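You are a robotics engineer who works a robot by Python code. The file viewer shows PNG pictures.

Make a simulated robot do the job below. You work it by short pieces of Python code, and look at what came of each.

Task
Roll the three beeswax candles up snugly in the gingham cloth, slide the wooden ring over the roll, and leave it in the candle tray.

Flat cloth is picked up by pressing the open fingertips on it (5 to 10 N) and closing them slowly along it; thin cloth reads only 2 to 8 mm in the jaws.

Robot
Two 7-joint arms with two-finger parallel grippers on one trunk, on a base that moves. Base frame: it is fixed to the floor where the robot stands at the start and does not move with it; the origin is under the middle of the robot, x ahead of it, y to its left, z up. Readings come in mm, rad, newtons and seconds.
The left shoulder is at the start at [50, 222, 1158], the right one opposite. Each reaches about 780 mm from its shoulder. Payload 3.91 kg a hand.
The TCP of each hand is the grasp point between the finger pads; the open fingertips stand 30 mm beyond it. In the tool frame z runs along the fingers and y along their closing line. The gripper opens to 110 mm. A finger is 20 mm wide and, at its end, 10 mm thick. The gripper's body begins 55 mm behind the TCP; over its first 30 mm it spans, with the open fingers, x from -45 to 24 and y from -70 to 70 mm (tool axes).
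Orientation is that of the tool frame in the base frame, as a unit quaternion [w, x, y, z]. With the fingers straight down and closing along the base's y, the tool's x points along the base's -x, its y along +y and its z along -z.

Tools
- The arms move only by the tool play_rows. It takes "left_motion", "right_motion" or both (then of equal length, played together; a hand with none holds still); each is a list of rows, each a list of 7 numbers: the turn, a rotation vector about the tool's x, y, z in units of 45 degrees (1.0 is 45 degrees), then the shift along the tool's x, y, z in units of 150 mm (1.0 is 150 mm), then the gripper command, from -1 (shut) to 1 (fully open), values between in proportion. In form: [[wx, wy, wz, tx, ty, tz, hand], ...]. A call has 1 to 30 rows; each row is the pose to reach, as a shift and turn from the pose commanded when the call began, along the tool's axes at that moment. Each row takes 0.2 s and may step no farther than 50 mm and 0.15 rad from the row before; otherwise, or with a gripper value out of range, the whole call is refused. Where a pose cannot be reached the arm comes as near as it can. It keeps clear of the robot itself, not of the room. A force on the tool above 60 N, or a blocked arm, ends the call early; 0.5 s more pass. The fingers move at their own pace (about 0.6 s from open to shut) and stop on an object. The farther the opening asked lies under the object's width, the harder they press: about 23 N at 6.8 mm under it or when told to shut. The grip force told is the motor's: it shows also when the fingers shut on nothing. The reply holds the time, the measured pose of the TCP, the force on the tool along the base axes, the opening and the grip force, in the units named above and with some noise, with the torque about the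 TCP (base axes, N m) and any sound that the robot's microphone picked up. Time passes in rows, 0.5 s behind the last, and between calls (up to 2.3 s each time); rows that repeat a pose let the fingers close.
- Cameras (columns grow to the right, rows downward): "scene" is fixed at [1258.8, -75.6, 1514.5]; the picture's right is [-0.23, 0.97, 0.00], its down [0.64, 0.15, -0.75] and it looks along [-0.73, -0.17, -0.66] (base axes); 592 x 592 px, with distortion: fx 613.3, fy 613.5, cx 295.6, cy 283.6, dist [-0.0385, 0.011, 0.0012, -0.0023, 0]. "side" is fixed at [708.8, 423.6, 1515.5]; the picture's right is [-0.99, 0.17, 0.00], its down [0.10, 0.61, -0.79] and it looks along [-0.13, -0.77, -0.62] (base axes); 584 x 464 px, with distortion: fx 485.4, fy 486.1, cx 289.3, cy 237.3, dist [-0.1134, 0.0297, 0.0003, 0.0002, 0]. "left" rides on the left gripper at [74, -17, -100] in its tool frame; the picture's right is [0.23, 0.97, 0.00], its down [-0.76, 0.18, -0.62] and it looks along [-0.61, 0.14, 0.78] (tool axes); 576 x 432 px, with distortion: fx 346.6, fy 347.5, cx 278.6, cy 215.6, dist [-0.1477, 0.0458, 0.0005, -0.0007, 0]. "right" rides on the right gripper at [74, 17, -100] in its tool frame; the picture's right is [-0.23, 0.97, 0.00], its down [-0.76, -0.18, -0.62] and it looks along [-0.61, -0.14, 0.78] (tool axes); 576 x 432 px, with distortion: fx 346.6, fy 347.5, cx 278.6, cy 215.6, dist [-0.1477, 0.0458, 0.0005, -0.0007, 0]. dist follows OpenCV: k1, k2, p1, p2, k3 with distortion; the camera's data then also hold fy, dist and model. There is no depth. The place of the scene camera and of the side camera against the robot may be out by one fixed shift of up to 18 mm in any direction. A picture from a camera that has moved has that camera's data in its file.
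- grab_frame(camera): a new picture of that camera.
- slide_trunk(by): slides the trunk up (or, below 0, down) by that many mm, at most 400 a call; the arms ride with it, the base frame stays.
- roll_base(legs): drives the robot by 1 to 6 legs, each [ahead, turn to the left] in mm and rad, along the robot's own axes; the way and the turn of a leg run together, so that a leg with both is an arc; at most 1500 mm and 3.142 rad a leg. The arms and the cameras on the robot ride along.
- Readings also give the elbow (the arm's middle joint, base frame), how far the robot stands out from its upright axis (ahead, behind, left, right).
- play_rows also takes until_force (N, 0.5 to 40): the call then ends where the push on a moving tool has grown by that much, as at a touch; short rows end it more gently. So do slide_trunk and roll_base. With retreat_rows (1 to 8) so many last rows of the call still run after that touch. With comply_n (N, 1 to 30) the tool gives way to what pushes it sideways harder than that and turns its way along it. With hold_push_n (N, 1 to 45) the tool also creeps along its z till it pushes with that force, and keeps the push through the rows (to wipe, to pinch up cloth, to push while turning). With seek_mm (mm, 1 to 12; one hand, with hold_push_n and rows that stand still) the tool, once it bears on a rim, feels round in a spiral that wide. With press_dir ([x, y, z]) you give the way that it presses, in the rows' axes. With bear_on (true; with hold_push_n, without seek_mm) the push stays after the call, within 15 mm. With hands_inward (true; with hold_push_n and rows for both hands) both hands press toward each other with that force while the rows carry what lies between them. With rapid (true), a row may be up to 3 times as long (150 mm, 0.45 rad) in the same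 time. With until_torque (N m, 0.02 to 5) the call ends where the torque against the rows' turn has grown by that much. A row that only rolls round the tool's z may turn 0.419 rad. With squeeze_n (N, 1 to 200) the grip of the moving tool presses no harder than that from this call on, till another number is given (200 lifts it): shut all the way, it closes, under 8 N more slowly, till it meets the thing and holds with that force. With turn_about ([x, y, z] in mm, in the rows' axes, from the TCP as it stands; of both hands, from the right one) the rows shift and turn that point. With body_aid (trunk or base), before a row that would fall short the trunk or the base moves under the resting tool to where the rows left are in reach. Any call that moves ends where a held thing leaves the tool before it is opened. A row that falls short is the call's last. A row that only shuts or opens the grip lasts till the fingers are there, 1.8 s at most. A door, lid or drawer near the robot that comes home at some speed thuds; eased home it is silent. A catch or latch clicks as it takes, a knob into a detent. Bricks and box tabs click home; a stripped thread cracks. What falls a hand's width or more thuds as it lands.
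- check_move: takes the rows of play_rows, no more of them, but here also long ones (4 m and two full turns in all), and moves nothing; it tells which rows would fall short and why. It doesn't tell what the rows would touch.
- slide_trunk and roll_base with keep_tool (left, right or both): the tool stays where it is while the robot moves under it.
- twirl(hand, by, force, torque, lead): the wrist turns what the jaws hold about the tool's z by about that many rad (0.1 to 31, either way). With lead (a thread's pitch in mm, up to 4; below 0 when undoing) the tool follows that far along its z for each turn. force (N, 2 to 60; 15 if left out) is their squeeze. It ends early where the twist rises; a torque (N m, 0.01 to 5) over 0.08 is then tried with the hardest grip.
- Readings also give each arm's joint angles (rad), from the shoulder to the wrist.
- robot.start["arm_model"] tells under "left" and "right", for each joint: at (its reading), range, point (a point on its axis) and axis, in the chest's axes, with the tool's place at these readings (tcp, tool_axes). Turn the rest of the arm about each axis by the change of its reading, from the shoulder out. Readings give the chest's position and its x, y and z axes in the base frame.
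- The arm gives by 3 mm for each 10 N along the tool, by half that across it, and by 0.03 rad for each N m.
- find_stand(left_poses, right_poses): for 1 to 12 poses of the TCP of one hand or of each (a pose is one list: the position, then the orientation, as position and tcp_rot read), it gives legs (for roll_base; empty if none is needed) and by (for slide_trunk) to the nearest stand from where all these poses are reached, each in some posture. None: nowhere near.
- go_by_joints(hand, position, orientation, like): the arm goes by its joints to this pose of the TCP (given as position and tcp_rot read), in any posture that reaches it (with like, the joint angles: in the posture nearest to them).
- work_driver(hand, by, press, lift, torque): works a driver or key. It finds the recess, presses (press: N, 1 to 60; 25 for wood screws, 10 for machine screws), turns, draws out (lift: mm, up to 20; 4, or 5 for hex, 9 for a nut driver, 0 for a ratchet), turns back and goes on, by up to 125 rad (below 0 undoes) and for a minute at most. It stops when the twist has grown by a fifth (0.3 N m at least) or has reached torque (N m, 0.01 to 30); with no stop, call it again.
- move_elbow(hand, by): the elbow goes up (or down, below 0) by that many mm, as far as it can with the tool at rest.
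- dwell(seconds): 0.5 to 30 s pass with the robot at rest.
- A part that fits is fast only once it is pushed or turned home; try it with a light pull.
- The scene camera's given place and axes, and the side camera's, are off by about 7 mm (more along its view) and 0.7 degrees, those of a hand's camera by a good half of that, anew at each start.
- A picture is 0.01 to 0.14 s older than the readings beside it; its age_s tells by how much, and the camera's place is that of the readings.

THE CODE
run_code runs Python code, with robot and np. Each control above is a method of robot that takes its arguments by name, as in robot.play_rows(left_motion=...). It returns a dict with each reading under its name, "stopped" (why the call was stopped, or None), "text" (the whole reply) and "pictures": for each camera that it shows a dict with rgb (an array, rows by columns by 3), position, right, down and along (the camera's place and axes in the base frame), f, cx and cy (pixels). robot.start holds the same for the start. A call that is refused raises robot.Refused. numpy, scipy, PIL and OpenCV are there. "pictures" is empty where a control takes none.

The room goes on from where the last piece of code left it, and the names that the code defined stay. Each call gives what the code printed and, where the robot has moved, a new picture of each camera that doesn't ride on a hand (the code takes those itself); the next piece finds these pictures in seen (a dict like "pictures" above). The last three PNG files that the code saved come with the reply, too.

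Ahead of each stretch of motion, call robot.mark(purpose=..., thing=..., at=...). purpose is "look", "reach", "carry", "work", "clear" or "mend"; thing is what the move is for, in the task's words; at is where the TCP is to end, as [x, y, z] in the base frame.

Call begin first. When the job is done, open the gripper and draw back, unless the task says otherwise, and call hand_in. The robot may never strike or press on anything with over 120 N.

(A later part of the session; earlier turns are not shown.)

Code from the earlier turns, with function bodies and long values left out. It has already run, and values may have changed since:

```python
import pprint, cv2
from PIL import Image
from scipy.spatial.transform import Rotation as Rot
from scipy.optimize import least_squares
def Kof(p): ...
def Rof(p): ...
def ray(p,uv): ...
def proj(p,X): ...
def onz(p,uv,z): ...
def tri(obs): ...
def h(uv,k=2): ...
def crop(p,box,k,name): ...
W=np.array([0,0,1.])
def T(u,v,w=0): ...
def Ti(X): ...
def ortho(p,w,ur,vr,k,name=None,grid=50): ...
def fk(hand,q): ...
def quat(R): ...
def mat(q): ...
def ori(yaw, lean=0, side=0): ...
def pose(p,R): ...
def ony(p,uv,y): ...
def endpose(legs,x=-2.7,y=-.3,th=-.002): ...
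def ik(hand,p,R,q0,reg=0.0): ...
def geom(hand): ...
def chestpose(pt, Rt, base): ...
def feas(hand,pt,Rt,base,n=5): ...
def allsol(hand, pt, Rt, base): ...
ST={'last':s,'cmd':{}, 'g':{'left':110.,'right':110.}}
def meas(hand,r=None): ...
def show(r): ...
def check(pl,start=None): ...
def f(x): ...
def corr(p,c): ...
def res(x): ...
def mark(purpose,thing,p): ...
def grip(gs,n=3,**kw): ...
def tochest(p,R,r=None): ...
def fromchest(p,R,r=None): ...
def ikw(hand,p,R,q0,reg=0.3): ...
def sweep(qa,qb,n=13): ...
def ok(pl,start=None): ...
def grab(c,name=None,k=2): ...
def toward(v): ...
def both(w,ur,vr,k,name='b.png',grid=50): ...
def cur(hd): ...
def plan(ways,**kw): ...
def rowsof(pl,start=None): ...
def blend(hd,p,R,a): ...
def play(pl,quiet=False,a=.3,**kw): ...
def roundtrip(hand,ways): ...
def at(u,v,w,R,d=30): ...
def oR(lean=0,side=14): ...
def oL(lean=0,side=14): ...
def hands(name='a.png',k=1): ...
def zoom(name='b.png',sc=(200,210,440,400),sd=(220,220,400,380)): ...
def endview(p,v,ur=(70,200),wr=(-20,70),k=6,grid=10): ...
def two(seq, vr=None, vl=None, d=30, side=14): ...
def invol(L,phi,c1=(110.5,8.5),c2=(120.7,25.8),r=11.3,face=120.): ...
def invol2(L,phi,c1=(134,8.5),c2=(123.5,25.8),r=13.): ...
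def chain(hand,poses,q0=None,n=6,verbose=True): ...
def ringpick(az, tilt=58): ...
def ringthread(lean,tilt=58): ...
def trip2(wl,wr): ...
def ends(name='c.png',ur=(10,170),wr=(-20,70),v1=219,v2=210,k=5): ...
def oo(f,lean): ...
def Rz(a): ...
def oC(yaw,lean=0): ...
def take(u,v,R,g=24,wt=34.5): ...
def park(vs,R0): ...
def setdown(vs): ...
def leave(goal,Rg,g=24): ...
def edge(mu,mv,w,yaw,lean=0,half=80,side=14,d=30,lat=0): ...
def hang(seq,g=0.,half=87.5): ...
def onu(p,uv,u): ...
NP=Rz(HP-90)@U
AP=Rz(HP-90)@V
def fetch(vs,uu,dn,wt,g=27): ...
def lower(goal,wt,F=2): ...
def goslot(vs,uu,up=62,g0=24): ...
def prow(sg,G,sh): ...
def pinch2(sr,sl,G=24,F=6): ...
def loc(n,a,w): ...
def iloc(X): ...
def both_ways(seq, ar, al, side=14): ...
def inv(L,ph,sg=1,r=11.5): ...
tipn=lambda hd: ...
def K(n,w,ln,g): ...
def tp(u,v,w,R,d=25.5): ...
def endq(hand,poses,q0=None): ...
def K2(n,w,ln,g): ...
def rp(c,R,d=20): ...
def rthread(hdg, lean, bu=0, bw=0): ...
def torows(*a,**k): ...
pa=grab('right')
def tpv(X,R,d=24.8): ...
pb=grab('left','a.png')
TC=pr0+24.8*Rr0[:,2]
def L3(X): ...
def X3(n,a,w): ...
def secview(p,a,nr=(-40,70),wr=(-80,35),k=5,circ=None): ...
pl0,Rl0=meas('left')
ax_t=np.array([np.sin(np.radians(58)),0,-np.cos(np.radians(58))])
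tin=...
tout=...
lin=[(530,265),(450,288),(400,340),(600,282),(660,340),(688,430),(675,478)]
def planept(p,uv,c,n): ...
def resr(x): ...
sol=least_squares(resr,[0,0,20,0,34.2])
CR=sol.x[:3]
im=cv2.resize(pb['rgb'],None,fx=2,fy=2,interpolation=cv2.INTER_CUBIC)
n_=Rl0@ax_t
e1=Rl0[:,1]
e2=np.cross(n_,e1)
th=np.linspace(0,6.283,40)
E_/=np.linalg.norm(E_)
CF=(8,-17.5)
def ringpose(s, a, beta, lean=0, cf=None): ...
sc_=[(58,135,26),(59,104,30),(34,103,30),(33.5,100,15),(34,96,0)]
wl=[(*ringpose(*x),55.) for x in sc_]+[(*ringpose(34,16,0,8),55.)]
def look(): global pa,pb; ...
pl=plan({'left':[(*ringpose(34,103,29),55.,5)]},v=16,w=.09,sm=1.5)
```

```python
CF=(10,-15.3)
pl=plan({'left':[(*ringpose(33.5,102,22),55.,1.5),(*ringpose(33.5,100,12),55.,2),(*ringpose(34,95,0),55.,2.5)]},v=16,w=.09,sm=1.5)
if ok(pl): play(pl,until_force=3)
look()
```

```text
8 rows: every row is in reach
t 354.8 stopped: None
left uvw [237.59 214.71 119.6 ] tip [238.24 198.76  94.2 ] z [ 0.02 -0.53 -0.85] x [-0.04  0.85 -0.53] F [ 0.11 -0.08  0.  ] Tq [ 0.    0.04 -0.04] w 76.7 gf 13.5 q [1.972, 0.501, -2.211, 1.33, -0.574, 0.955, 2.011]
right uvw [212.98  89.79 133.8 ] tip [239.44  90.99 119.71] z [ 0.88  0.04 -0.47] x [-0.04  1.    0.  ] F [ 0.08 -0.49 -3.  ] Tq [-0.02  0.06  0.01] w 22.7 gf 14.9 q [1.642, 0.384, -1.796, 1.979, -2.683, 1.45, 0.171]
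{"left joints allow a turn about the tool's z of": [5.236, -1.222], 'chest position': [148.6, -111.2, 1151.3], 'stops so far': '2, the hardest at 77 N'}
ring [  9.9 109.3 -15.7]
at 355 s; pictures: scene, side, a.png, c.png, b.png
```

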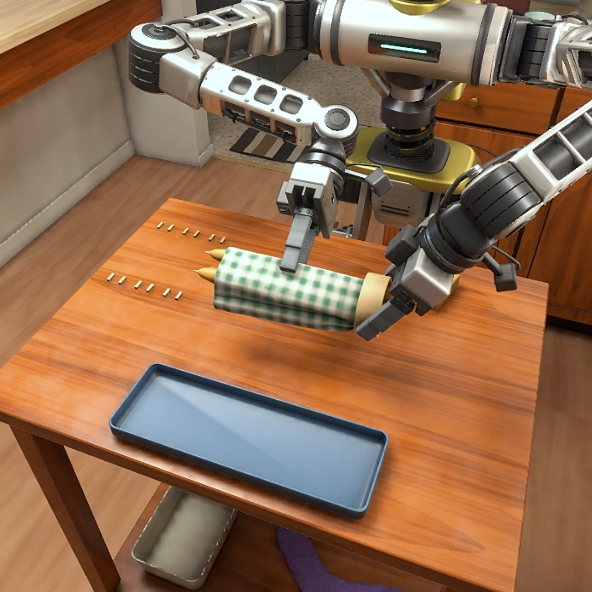

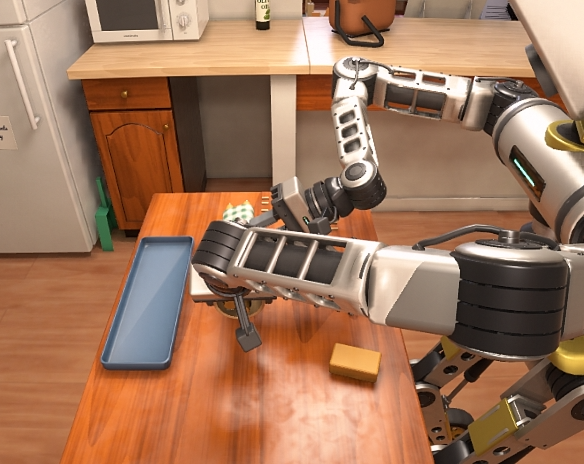

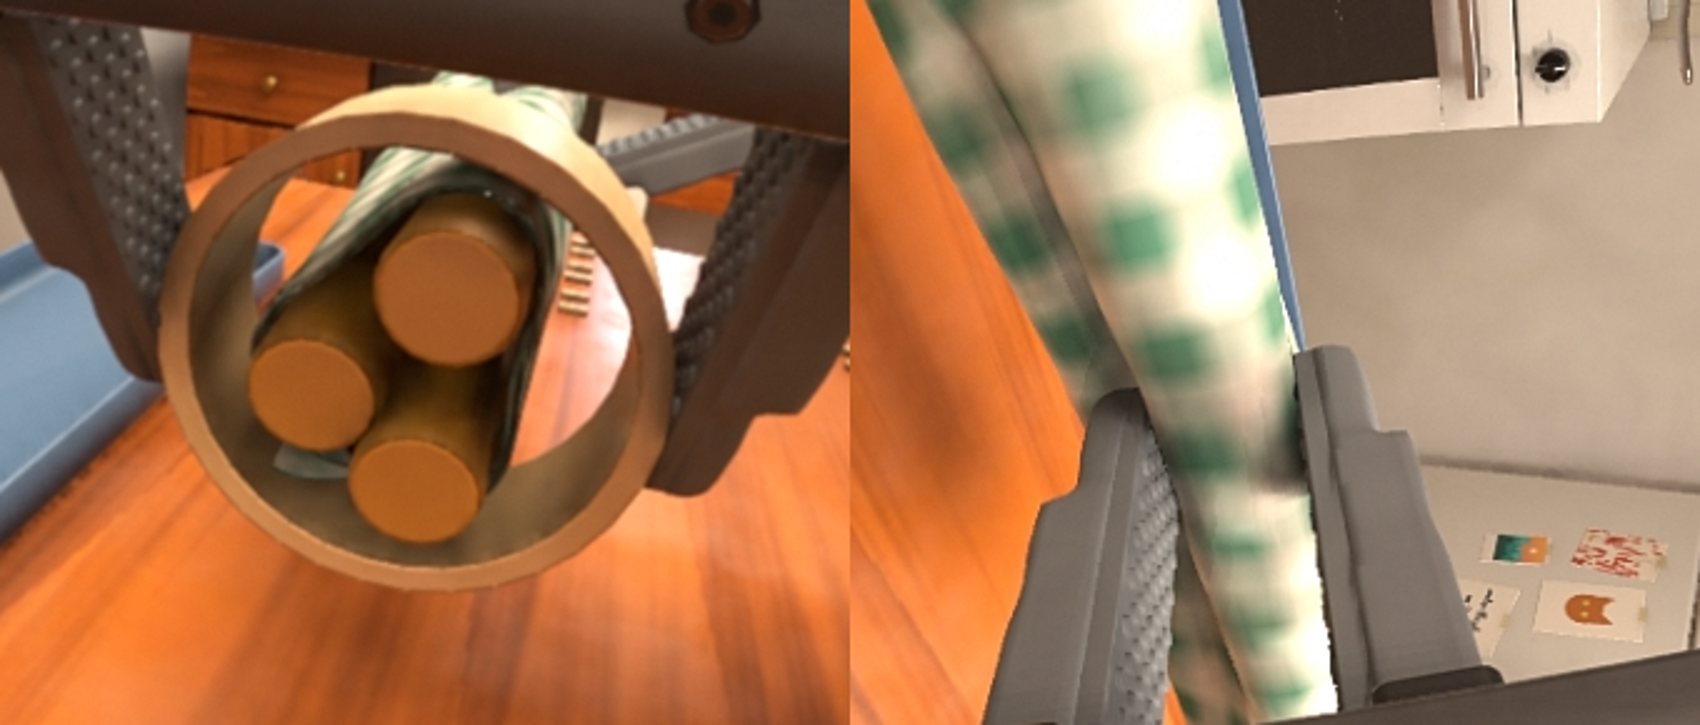

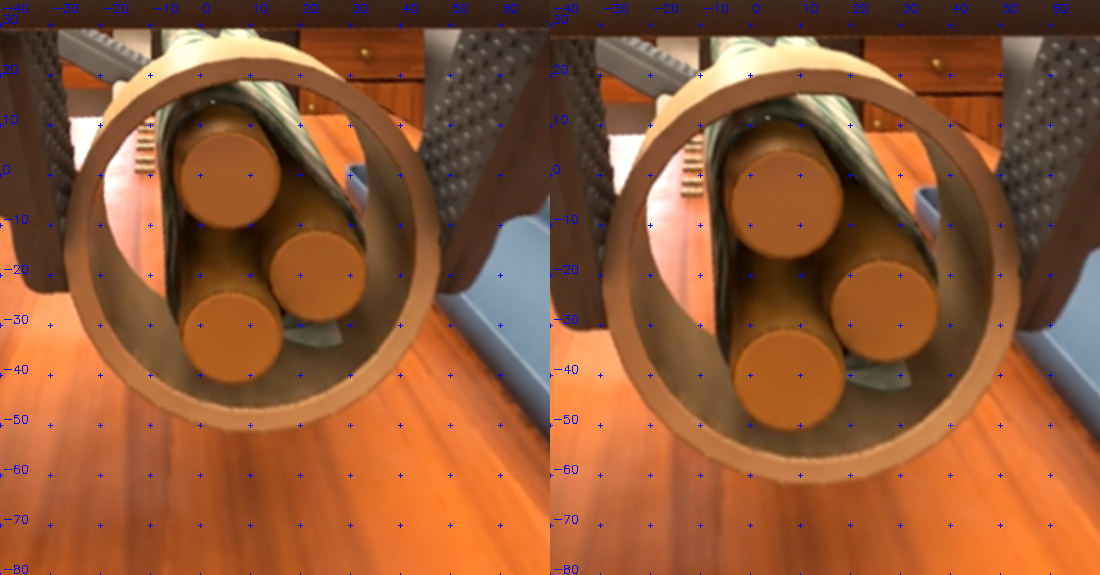

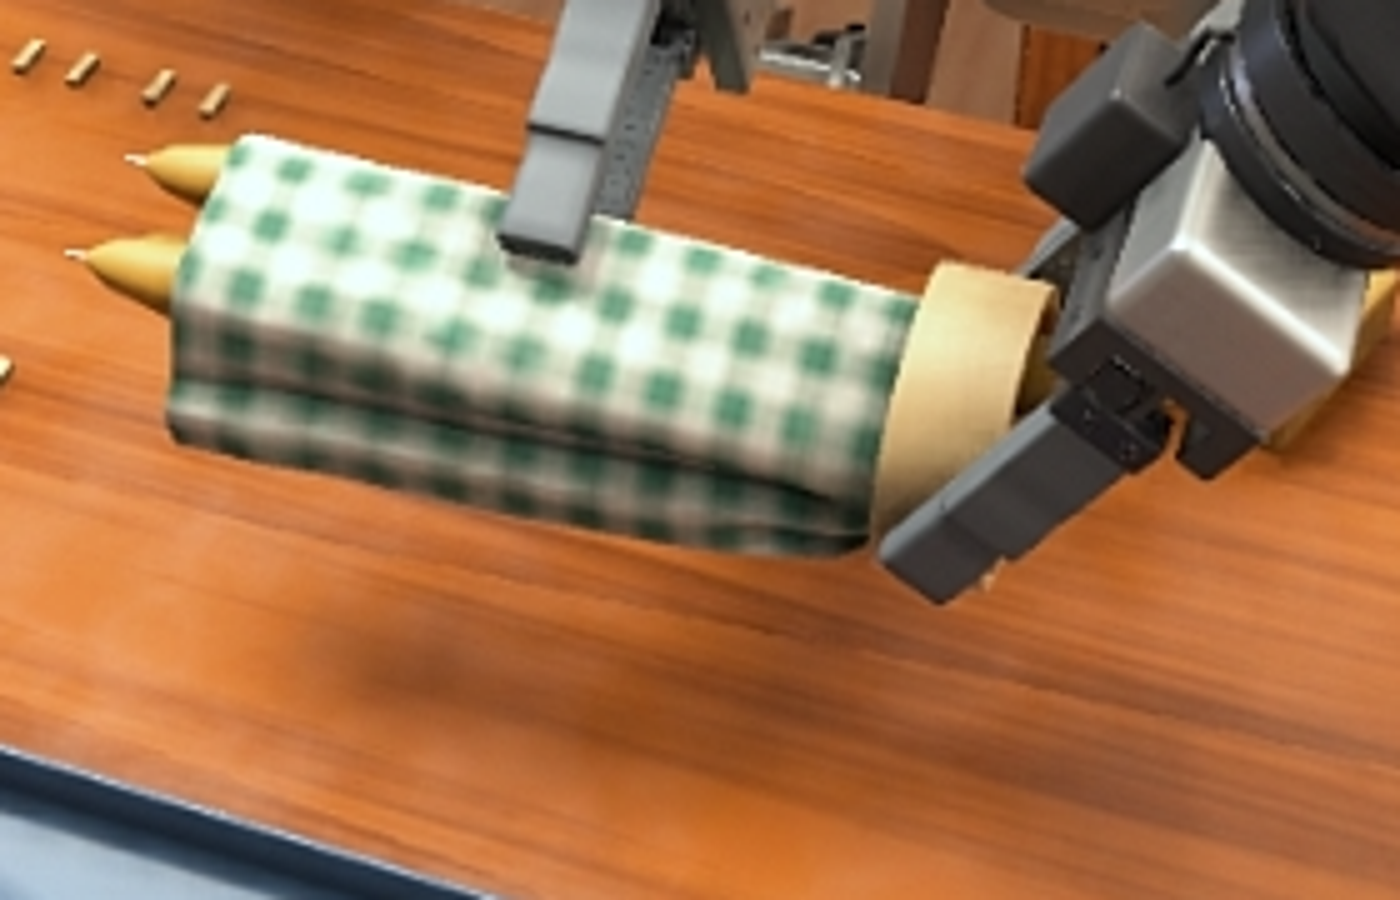

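```python
print(CF, CR, TC)
look()
```

```text
(10, -15.3) [-5.15  1.45 18.48] [ 675.67 -218.26 1006.36]
ring [  9.9 109.3 -15.7]
at 355 s; pictures: a.png, c.png, b.png
```

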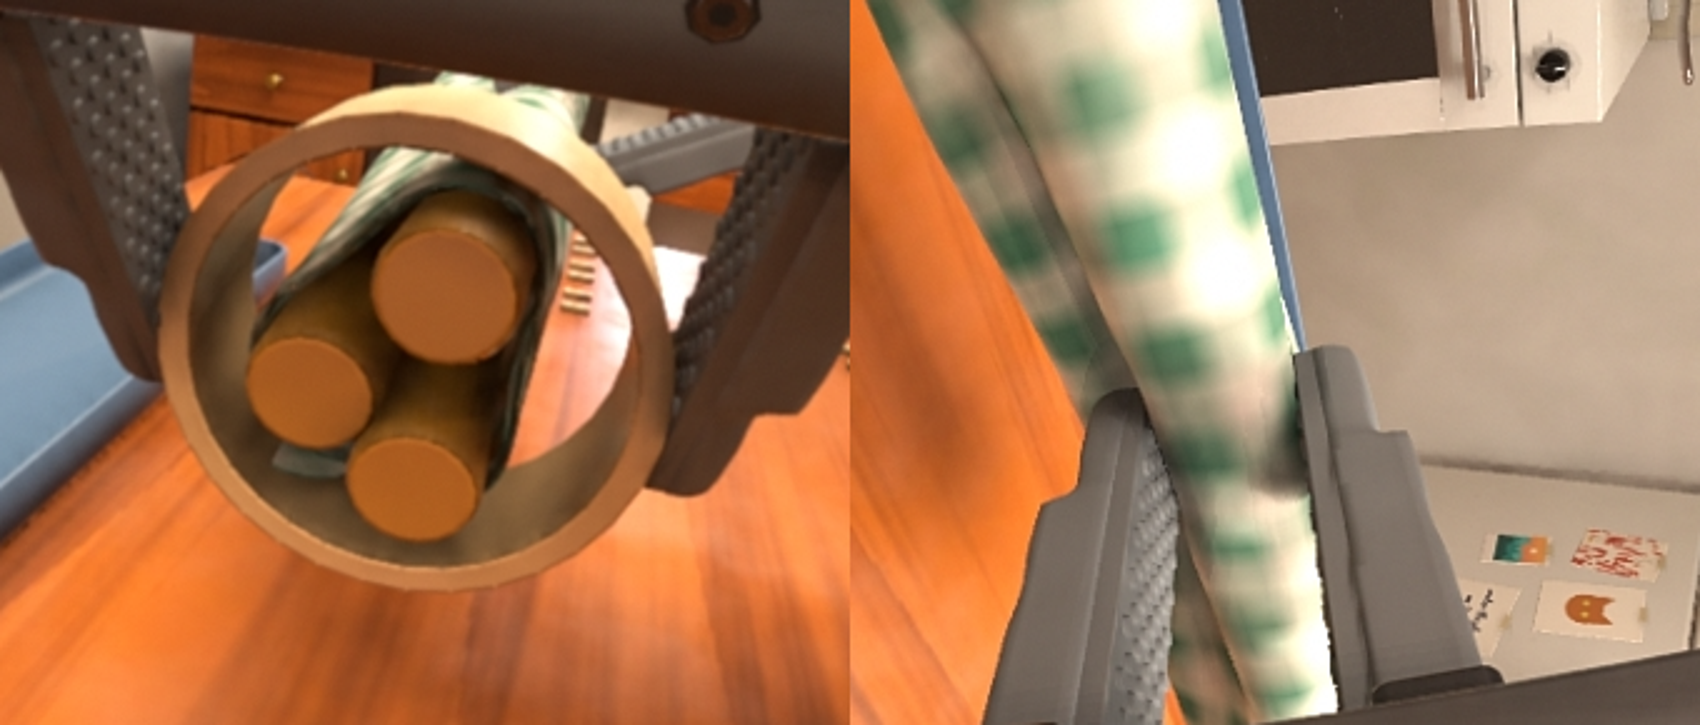

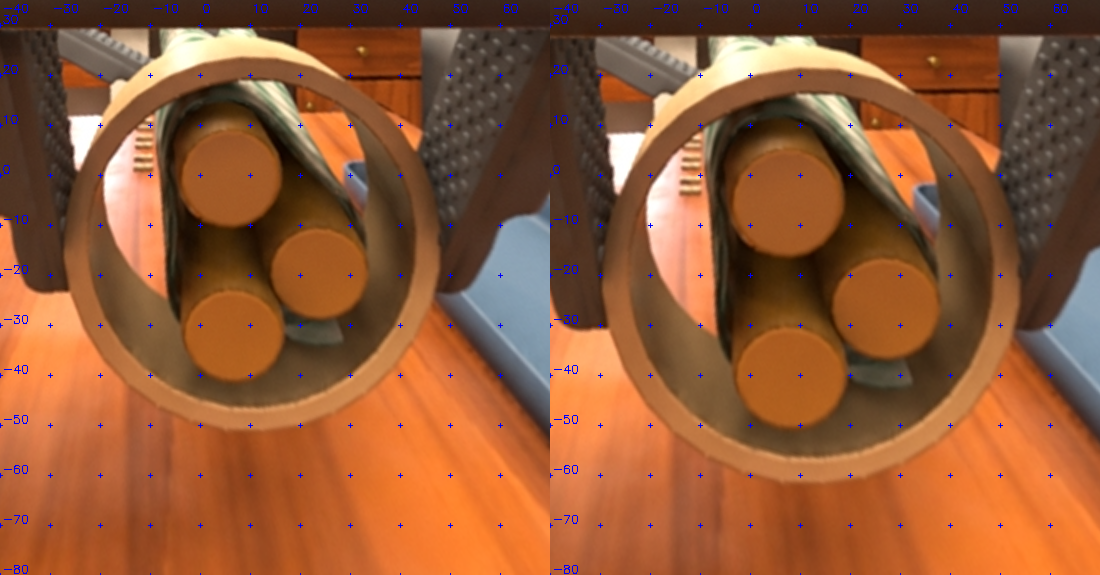

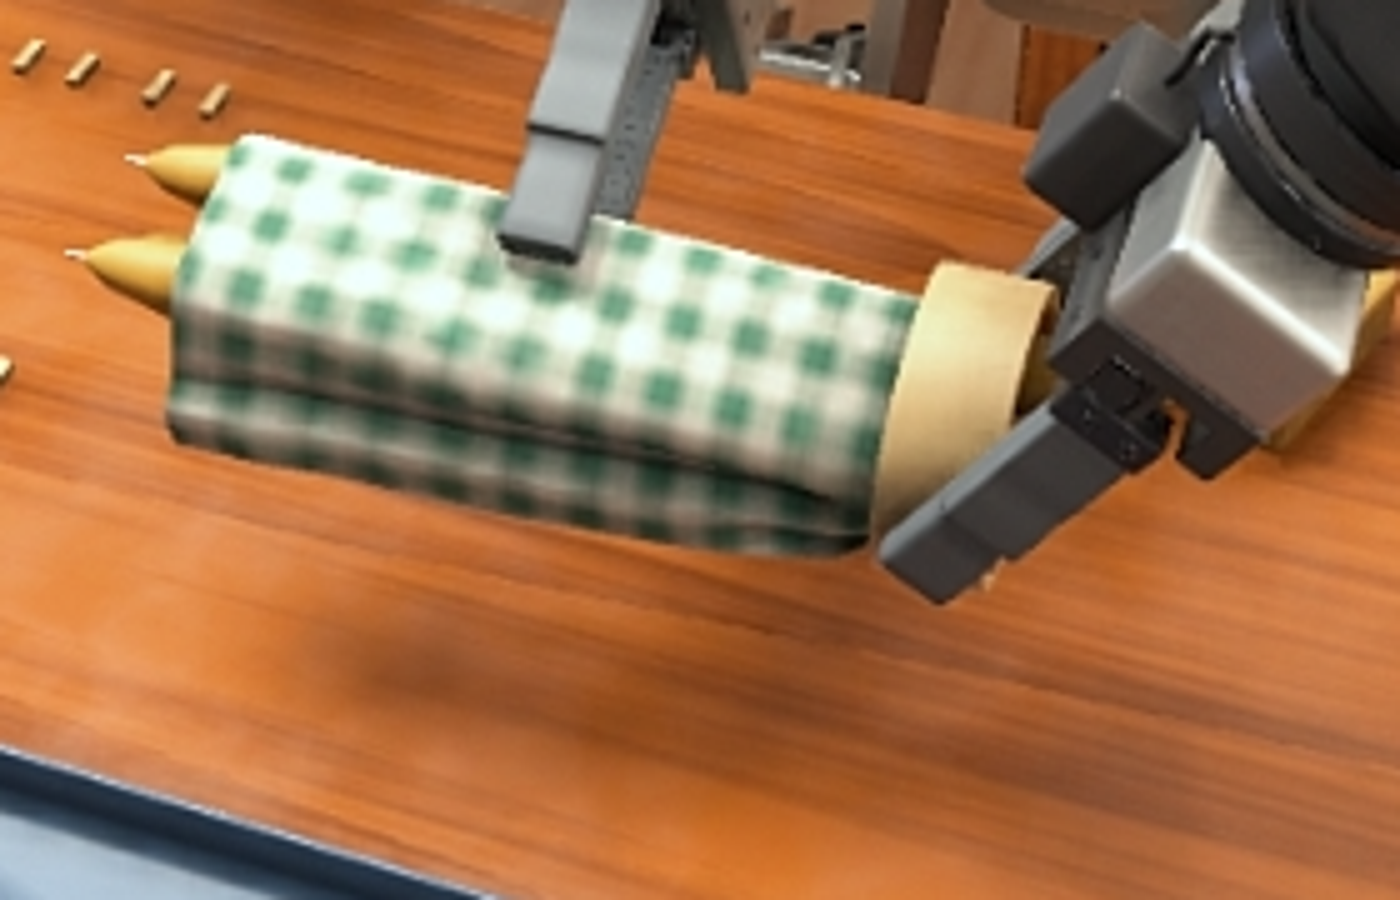

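```python
for a,lean,cf in [(94,0,(10,-15.3)),(60,4,(9,-15)),(16,8,(8,-15))]:
    p,R=ringpose(34,a,0,lean,cf)
    print(a,'TCP local',L3(p).round(1),'z axis',(np.array([NP,AP,W])@R[:,2]).round(2),'x axis',(np.array([NP,AP,W])@R[:,0]).round(2))
    for nm,X in [('T butt top',X3(5,129,12)),('T cloth edge top',X3(5,118,14)),('T a=100',X3(5,100,14)),('T a=80',X3(5,80,14))]:
        print('   ',nm,(R.T@(X-p)).round(1))
print(meas('left'),meas('right'))
```

```text
94 TCP local [  8.5 123.2  -2.4] z axis [-0.   -0.53 -0.85] x axis [ 0.    0.85 -0.53]
    T butt top [ -2.7  -3.5 -15.3]
    T cloth edge top [-13.   -3.5 -11.1]
    T a=100 [-28.3  -3.5  -1.6]
    T a=80 [-45.3  -3.5   9. ]
60 TCP local [ 8.5 89.2 -2. ] z axis [-0.06 -0.53 -0.85] x axis [-0.04  0.85 -0.53]
    T butt top [ 26.5  -4.4 -32.7]
    T cloth edge top [ 16.1  -4.6 -28.6]
    T a=100 [  0.9  -4.6 -19.1]
    T a=80 [-16.1  -4.6  -8.5]
16 TCP local [ 8.4 45.2 -2. ] z axis [-0.12 -0.53 -0.84] x axis [-0.07  0.85 -0.52]
    T butt top [ 64.   -5.3 -55.8]
    T cloth edge top [ 53.6  -5.6 -51.6]
    T a=100 [ 38.4  -5.6 -42.1]
    T a=80 [ 21.4  -5.6 -31.5]
(array([ 697.6,  -96.4, 1003.6]), array([[ 0.09,  0.99, -0.06],
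       [ 0.84, -0.11, -0.53],
       [-0.53, -0.  , -0.85]])) (array([ 654.2, -216.1, 1017.8]), array([[ 0.11,  0.47,  0.88],
       [ 0.99, -0.05, -0.1 ],
       [ 0.  ,  0.88, -0.47]]))
at 355 s; pictures: none, as the robot has not moved
```

```python
p,R=ringpose(34,55,0,4,(9,-15.2))
pl=plan({'left':[(p,R,55,8)]},sm=1.5,hold=0)
if ok(pl):
    mark('work','wooden ring',ringpose(34,16,0,8,(8,-15))[0])
    r=play(pl,until_force=3)
    look()
else: print(check(pl)['text'])
```

```text
10 rows: every row is in reach
t 357.3 stopped: None
left uvw [238.94 175.86 120.7 ] tip [237.82 159.92  95.31] z [-0.04 -0.53 -0.85] x [-0.08  0.85 -0.53] F [ 0.23 -0.17 -0.3 ] Tq [-0.    0.02 -0.02] w 76.7 gf 13.9 q [1.934, 0.382, -2.18, 1.225, -0.527, 1.012, 2.065]
right uvw [212.87  89.87 133.8 ] tip [239.33  91.07 119.71] z [ 0.88  0.04 -0.47] x [-0.04  1.    0.  ] F [ 0.65 -0.3  -1.5 ] Tq [-0.03  0.04  0.01] w 22.7 gf 14.8 q [1.642, 0.384, -1.796, 1.979, -2.683, 1.449, 0.171]
{"left joints allow a turn about the tool's z of": [5.236, -1.222], 'chest position': [148.6, -111.1, 1151.3], 'stops so far': '2, the hardest at 77 N'}
ring [  8.6  70.5 -14.7]
at 357 s; pictures: scene, side, a.png, c.png, b.png
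```

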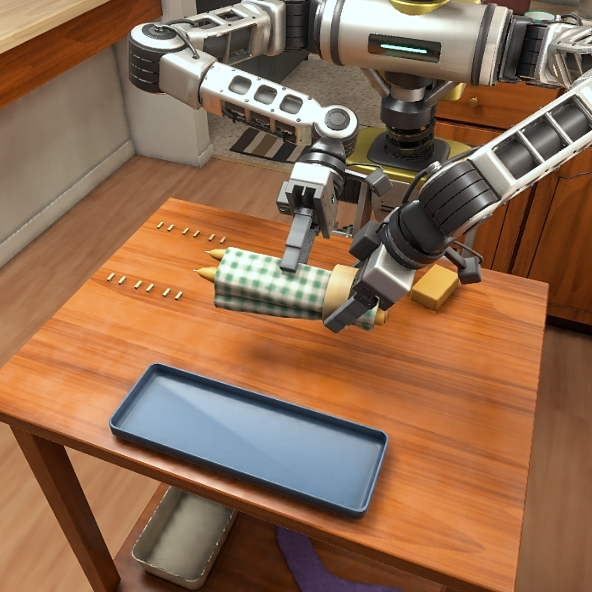

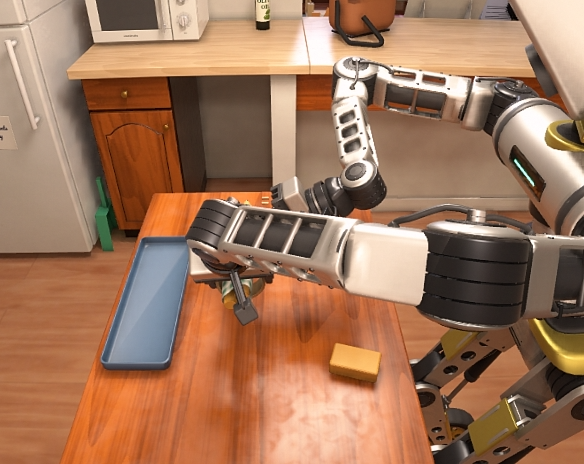

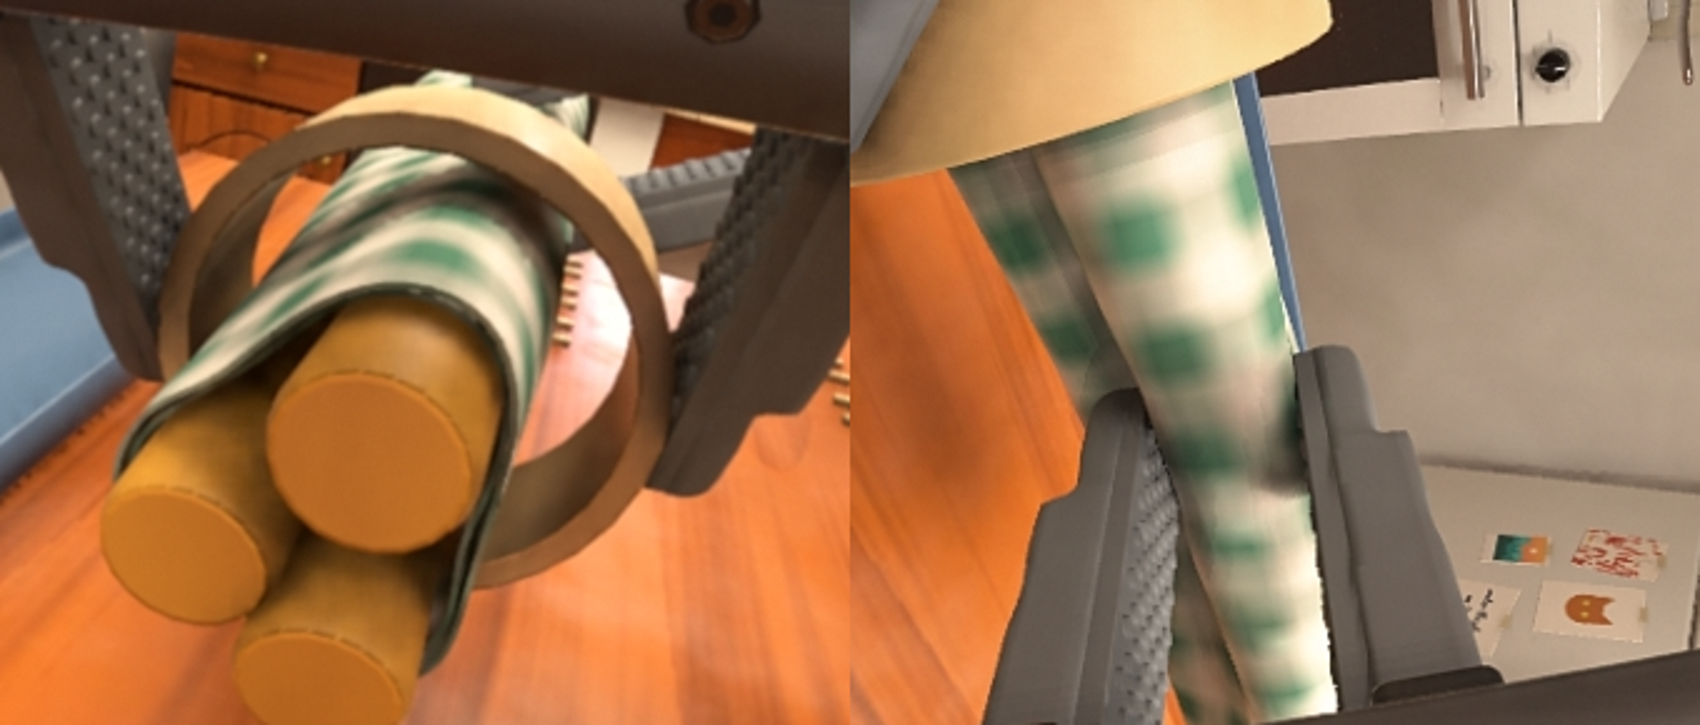

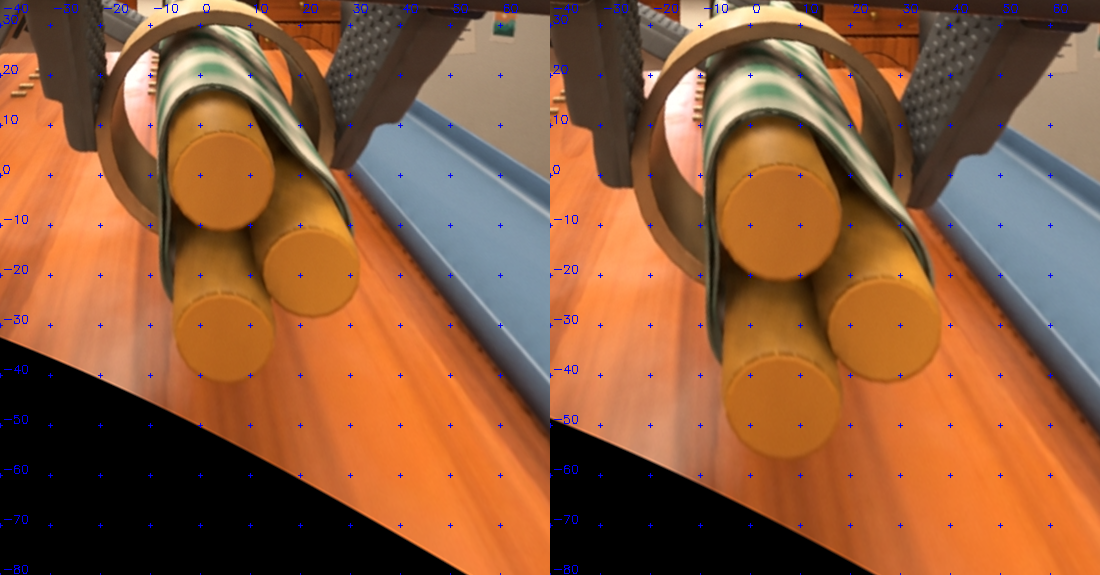

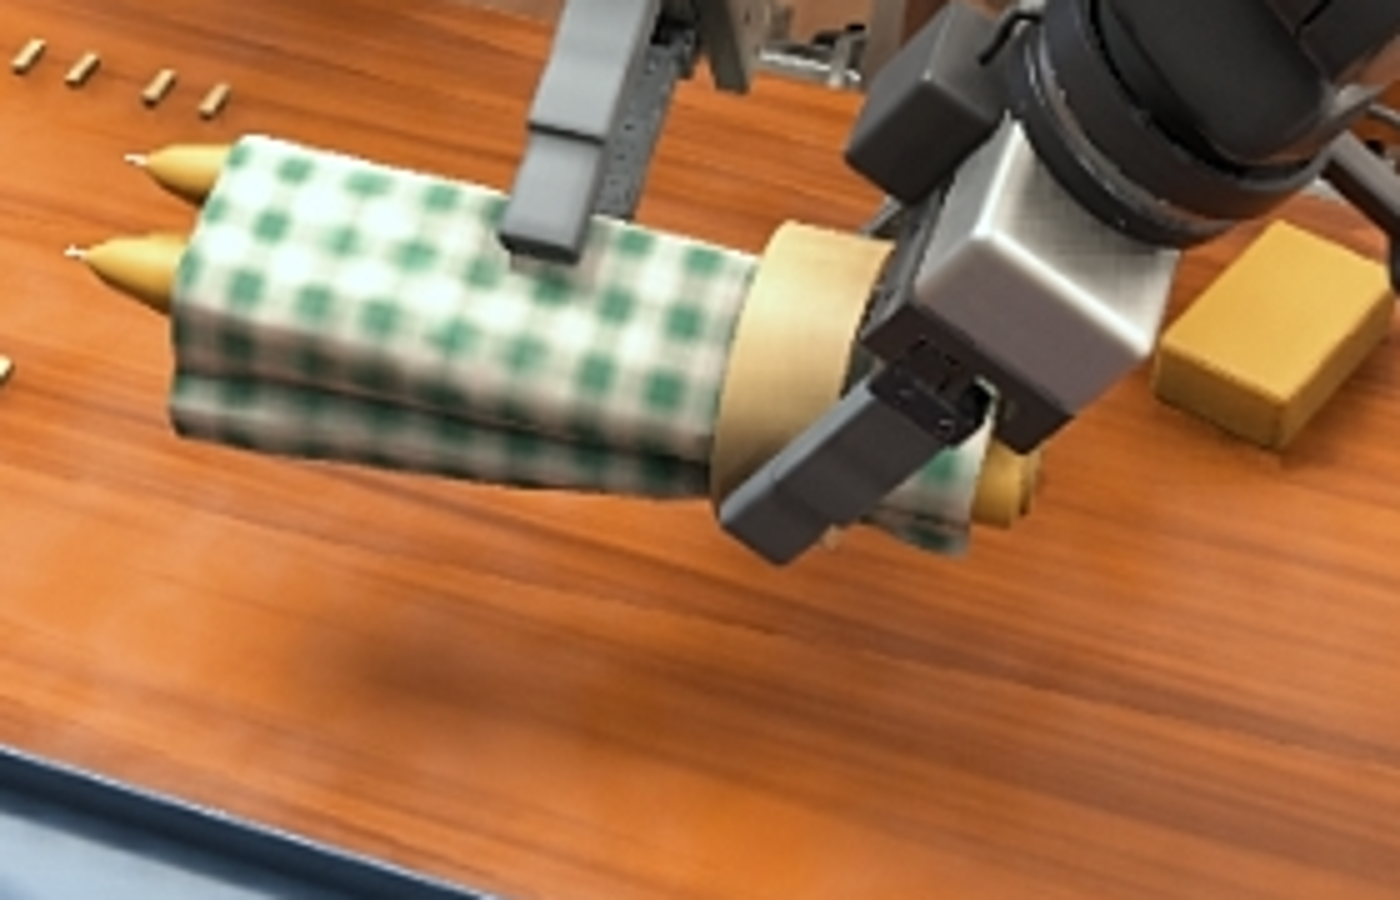

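```python
p,R=ringpose(34,16,0,8,(7.5,-16))
pl=plan({'left':[(p,R,55,8)]},sm=1.5,hold=0)
if ok(pl):
    mark('work','wooden ring',p)
    r=play(pl,until_force=3)
    look()
else: print(check(pl)['text'])
```

```text
10 rows: every row is in reach
t 359.7 stopped: None
left uvw [238.93 136.   120.6 ] tip [236.15 119.93  95.42] z [-0.09 -0.54 -0.84] x [-0.11  0.84 -0.53] F [ 0.57 -0.42 -0.9 ] Tq [ 0.02  0.   -0.01] w 76.7 gf 13.3 q [1.89, 0.265, -2.152, 1.11, -0.487, 1.066, 2.11]
right uvw [212.88  89.77 133.8 ] tip [239.34  90.97 119.71] z [ 0.88  0.04 -0.47] x [-0.04  1.    0.  ] F [ 0.77 -0.39 -1.6 ] Tq [-0.04  0.03  0.  ] w 22.7 gf 14.5 q [1.642, 0.384, -1.796, 1.979, -2.683, 1.45, 0.171]
{"left joints allow a turn about the tool's z of": [5.411, -1.047], 'chest position': [148.5, -111.3, 1151.3], 'stops so far': '2, the hardest at 77 N'}
ring [  6.   30.7 -14.8]
at 360 s; pictures: scene, side, a.png, c.png, b.png
```

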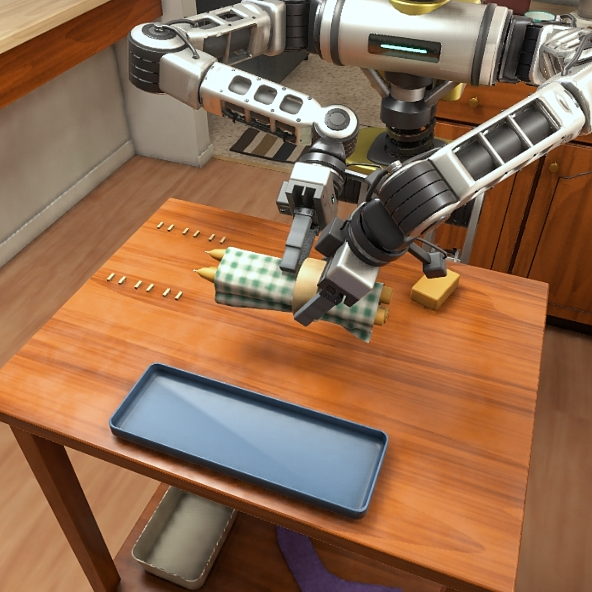

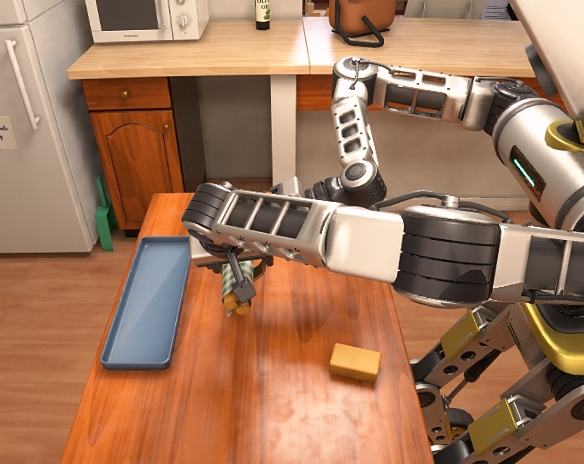

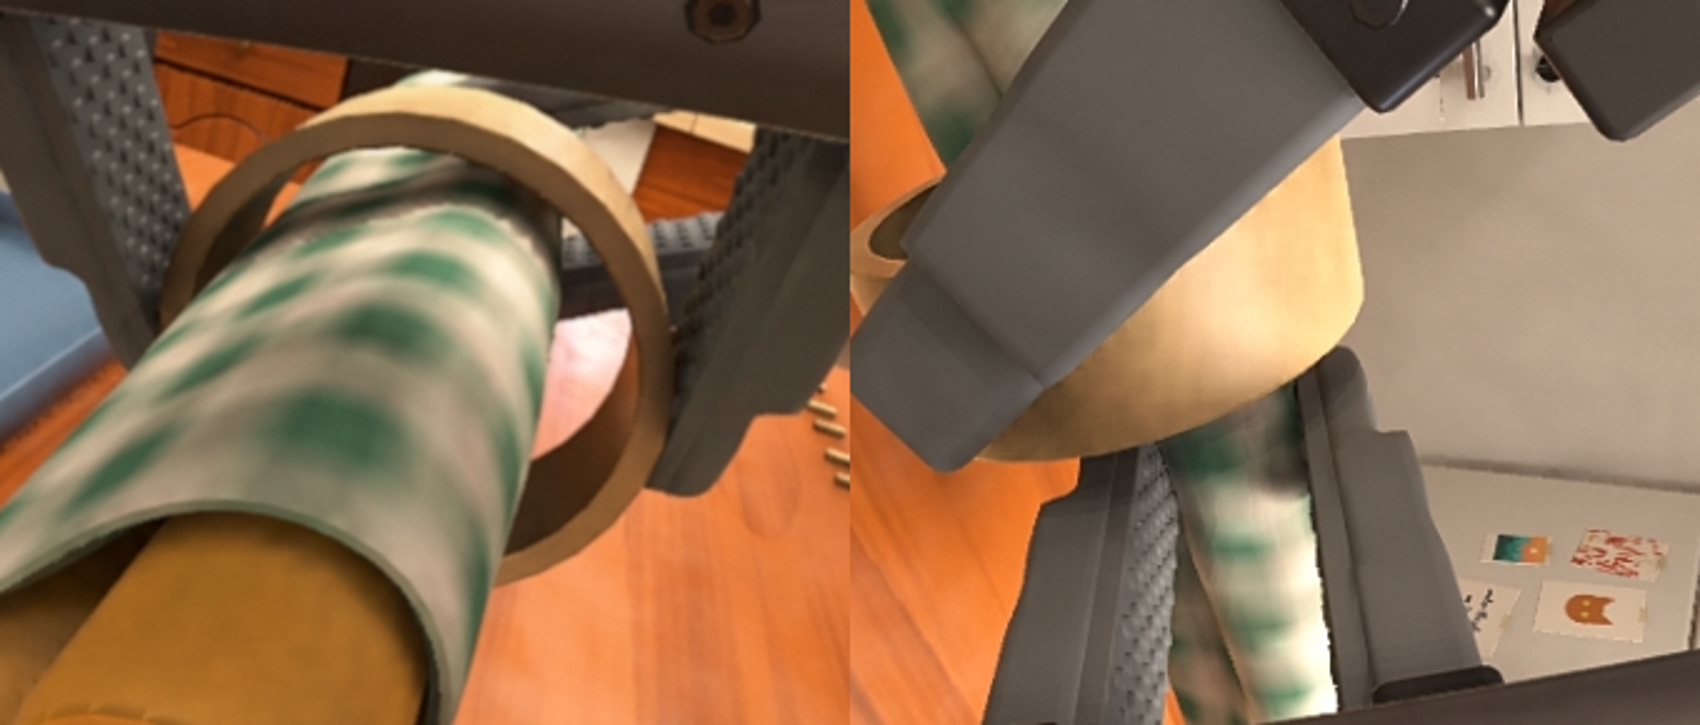

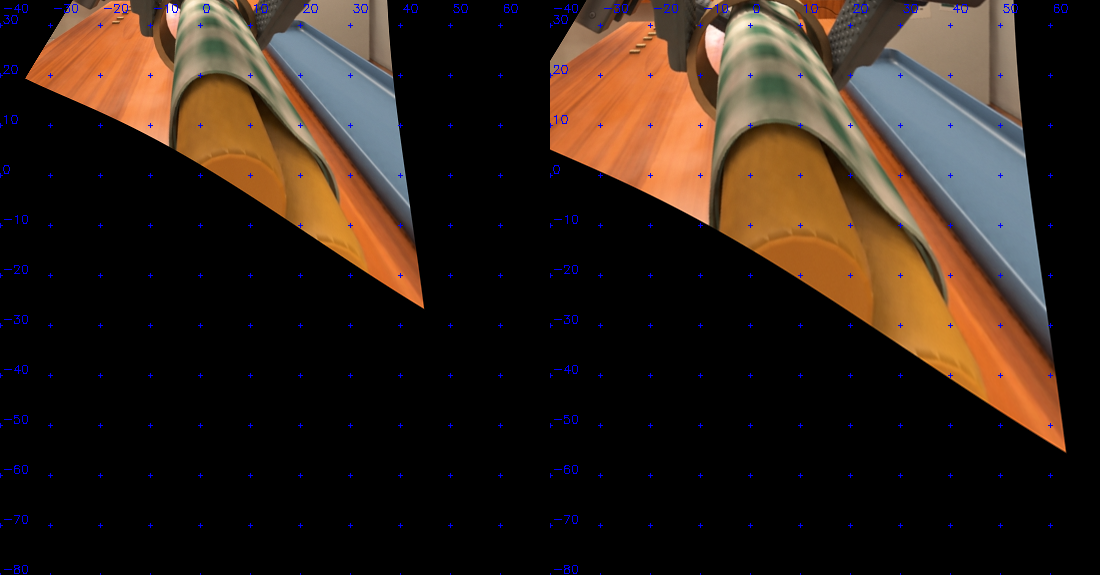

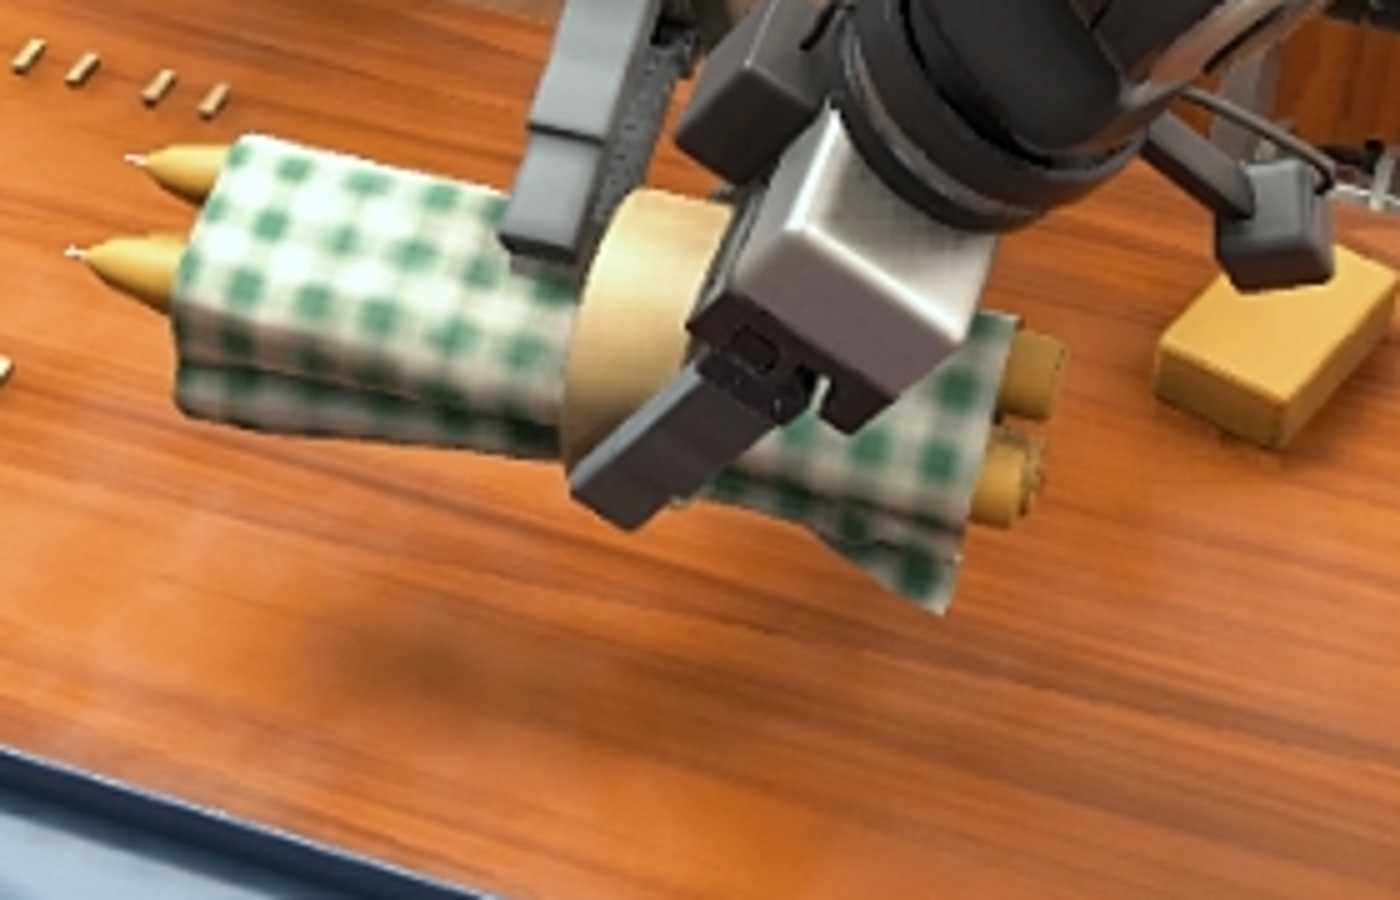

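```python
p0,R0=cur('left')
p1=p0-6*W-1.5*NP
p2=p1-85*R0[:,2]
p3=T(205,330,235)
pl1=plan({'left':[(p1,R0,55,2),(p1,R0,100,3)]},sm=1,hold=1)
st={'left':(p1,R0)}
print(len(pl1['left']),ok(pl1))
g0=ST['g']['left'];ST['g']['left']=100
pl2=plan({'left':[(p2,R0,100,4),(p3,R0,110)]},v=35,start=st)
ST['g']['left']=g0
pl={'left':pl1['left']+pl2['left']}
print(len(pl['left']),check(pl)['text'])
print([round(x[2]) for x in pl['left']])
```

```text
7 rows: every row is in reach
7 True
18 rows: every row is in reach
18 every row is in reach
[55, 55, 62, 78, 92, 100, 100, 100, 100, 100, 100, 100, 102, 104, 106, 108, 109, 110]
at 360 s; pictures: scene, side
```

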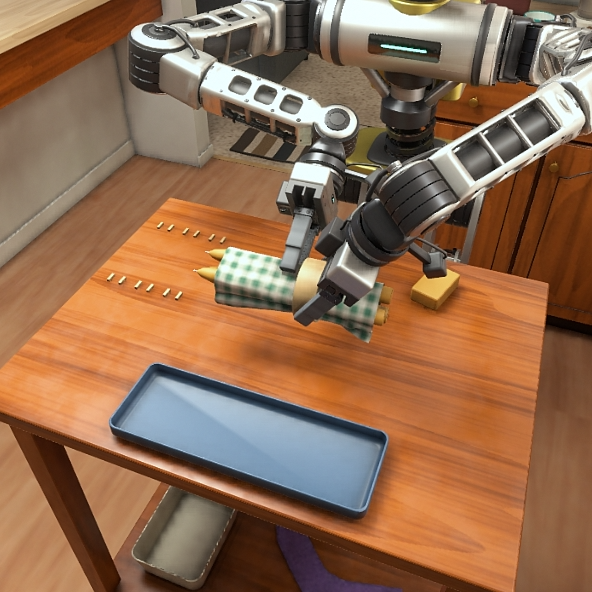

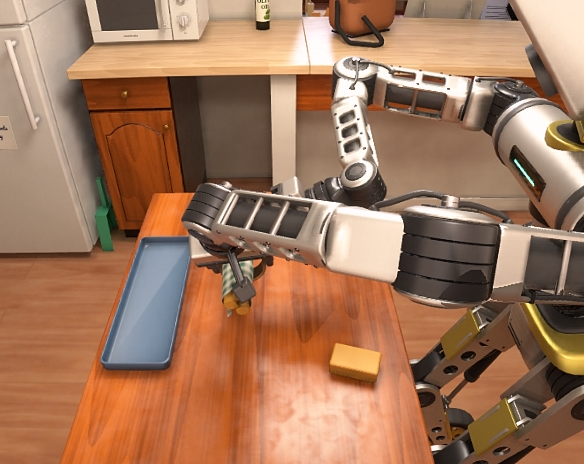

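```python
mark('clear','wooden ring',p3)
r=play(pl1)
if not r['stopped']:
    pl2=plan({'left':[(p2,R0,100,4),(p3,R0,110)]},v=35)
    if ok(pl2): r=play(pl2)
Image.fromarray(grab('scene')['rgb']).crop((180,220,460,400)).resize((1400,900),Image.BICUBIC).save('b.png')
Image.fromarray(grab('side')['rgb']).crop((170,170,350,350)).resize((900,900),Image.BICUBIC).save('a.png')
Image.fromarray(np.hstack([grab('left')['rgb'],grab('right')['rgb']])).resize((1728,648),Image.BICUBIC).save('c.png')
```

```text
t 361.2 stopped: None
left uvw [238.15 137.09 112.1 ] tip [235.32 121.07  86.89] z [-0.09 -0.53 -0.84] x [-0.11  0.84 -0.52] F [ 0.01 -0.71 -0.6 ] Tq [0.02 0.   0.02] w 99.9 gf 0.0 q [1.88, 0.271, -2.155, 1.121, -0.492, 1.054, 2.107]
right uvw [212.88  89.77 133.8 ] tip [239.34  90.97 119.71] z [ 0.88  0.04 -0.47] x [-0.04  1.    0.  ] F [ 0.65  0.4  -3.  ] Tq [-0.07  0.09  0.01] w 22.7 gf 14.6 q [1.642, 0.384, -1.796, 1.979, -2.683, 1.45, 0.171]
{"left joints allow a turn about the tool's z of": [5.411, -1.047], 'chest position': [148.5, -111.2, 1151.3], 'stops so far': '2, the hardest at 77 N'}
11 rows: every row is in reach
t 363.8 stopped: None
left uvw [205.4  329.34 235.2 ] tip [202.54 313.35 209.98] z [-0.1  -0.53 -0.84] x [-0.11  0.84 -0.52] F [ 0.13 -0.18 -0.5 ] Tq [ 0.02 -0.03  0.03] w 107.8 gf 0.0 q [2.178, 0.714, -2.19, 1.241, -0.525, 1.442, 1.99]
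right uvw [212.88  89.77 133.7 ] tip [239.34  90.97 119.61] z [ 0.88  0.04 -0.47] x [-0.04  1.    0.  ] F [ 1.3  0.1 -3. ] Tq [-0.03  0.11  0.04] w 22.7 gf 14.5 q [1.641, 0.384, -1.796, 1.979, -2.684, 1.449, 0.171]
{"left joints allow a turn about the tool's z of": [5.236, -1.047], 'chest position': [149.1, -112.3, 1152.6], 'stops so far': '2, the hardest at 77 N'}
at 364 s; pictures: scene, side, b.png, a.png, c.png
```

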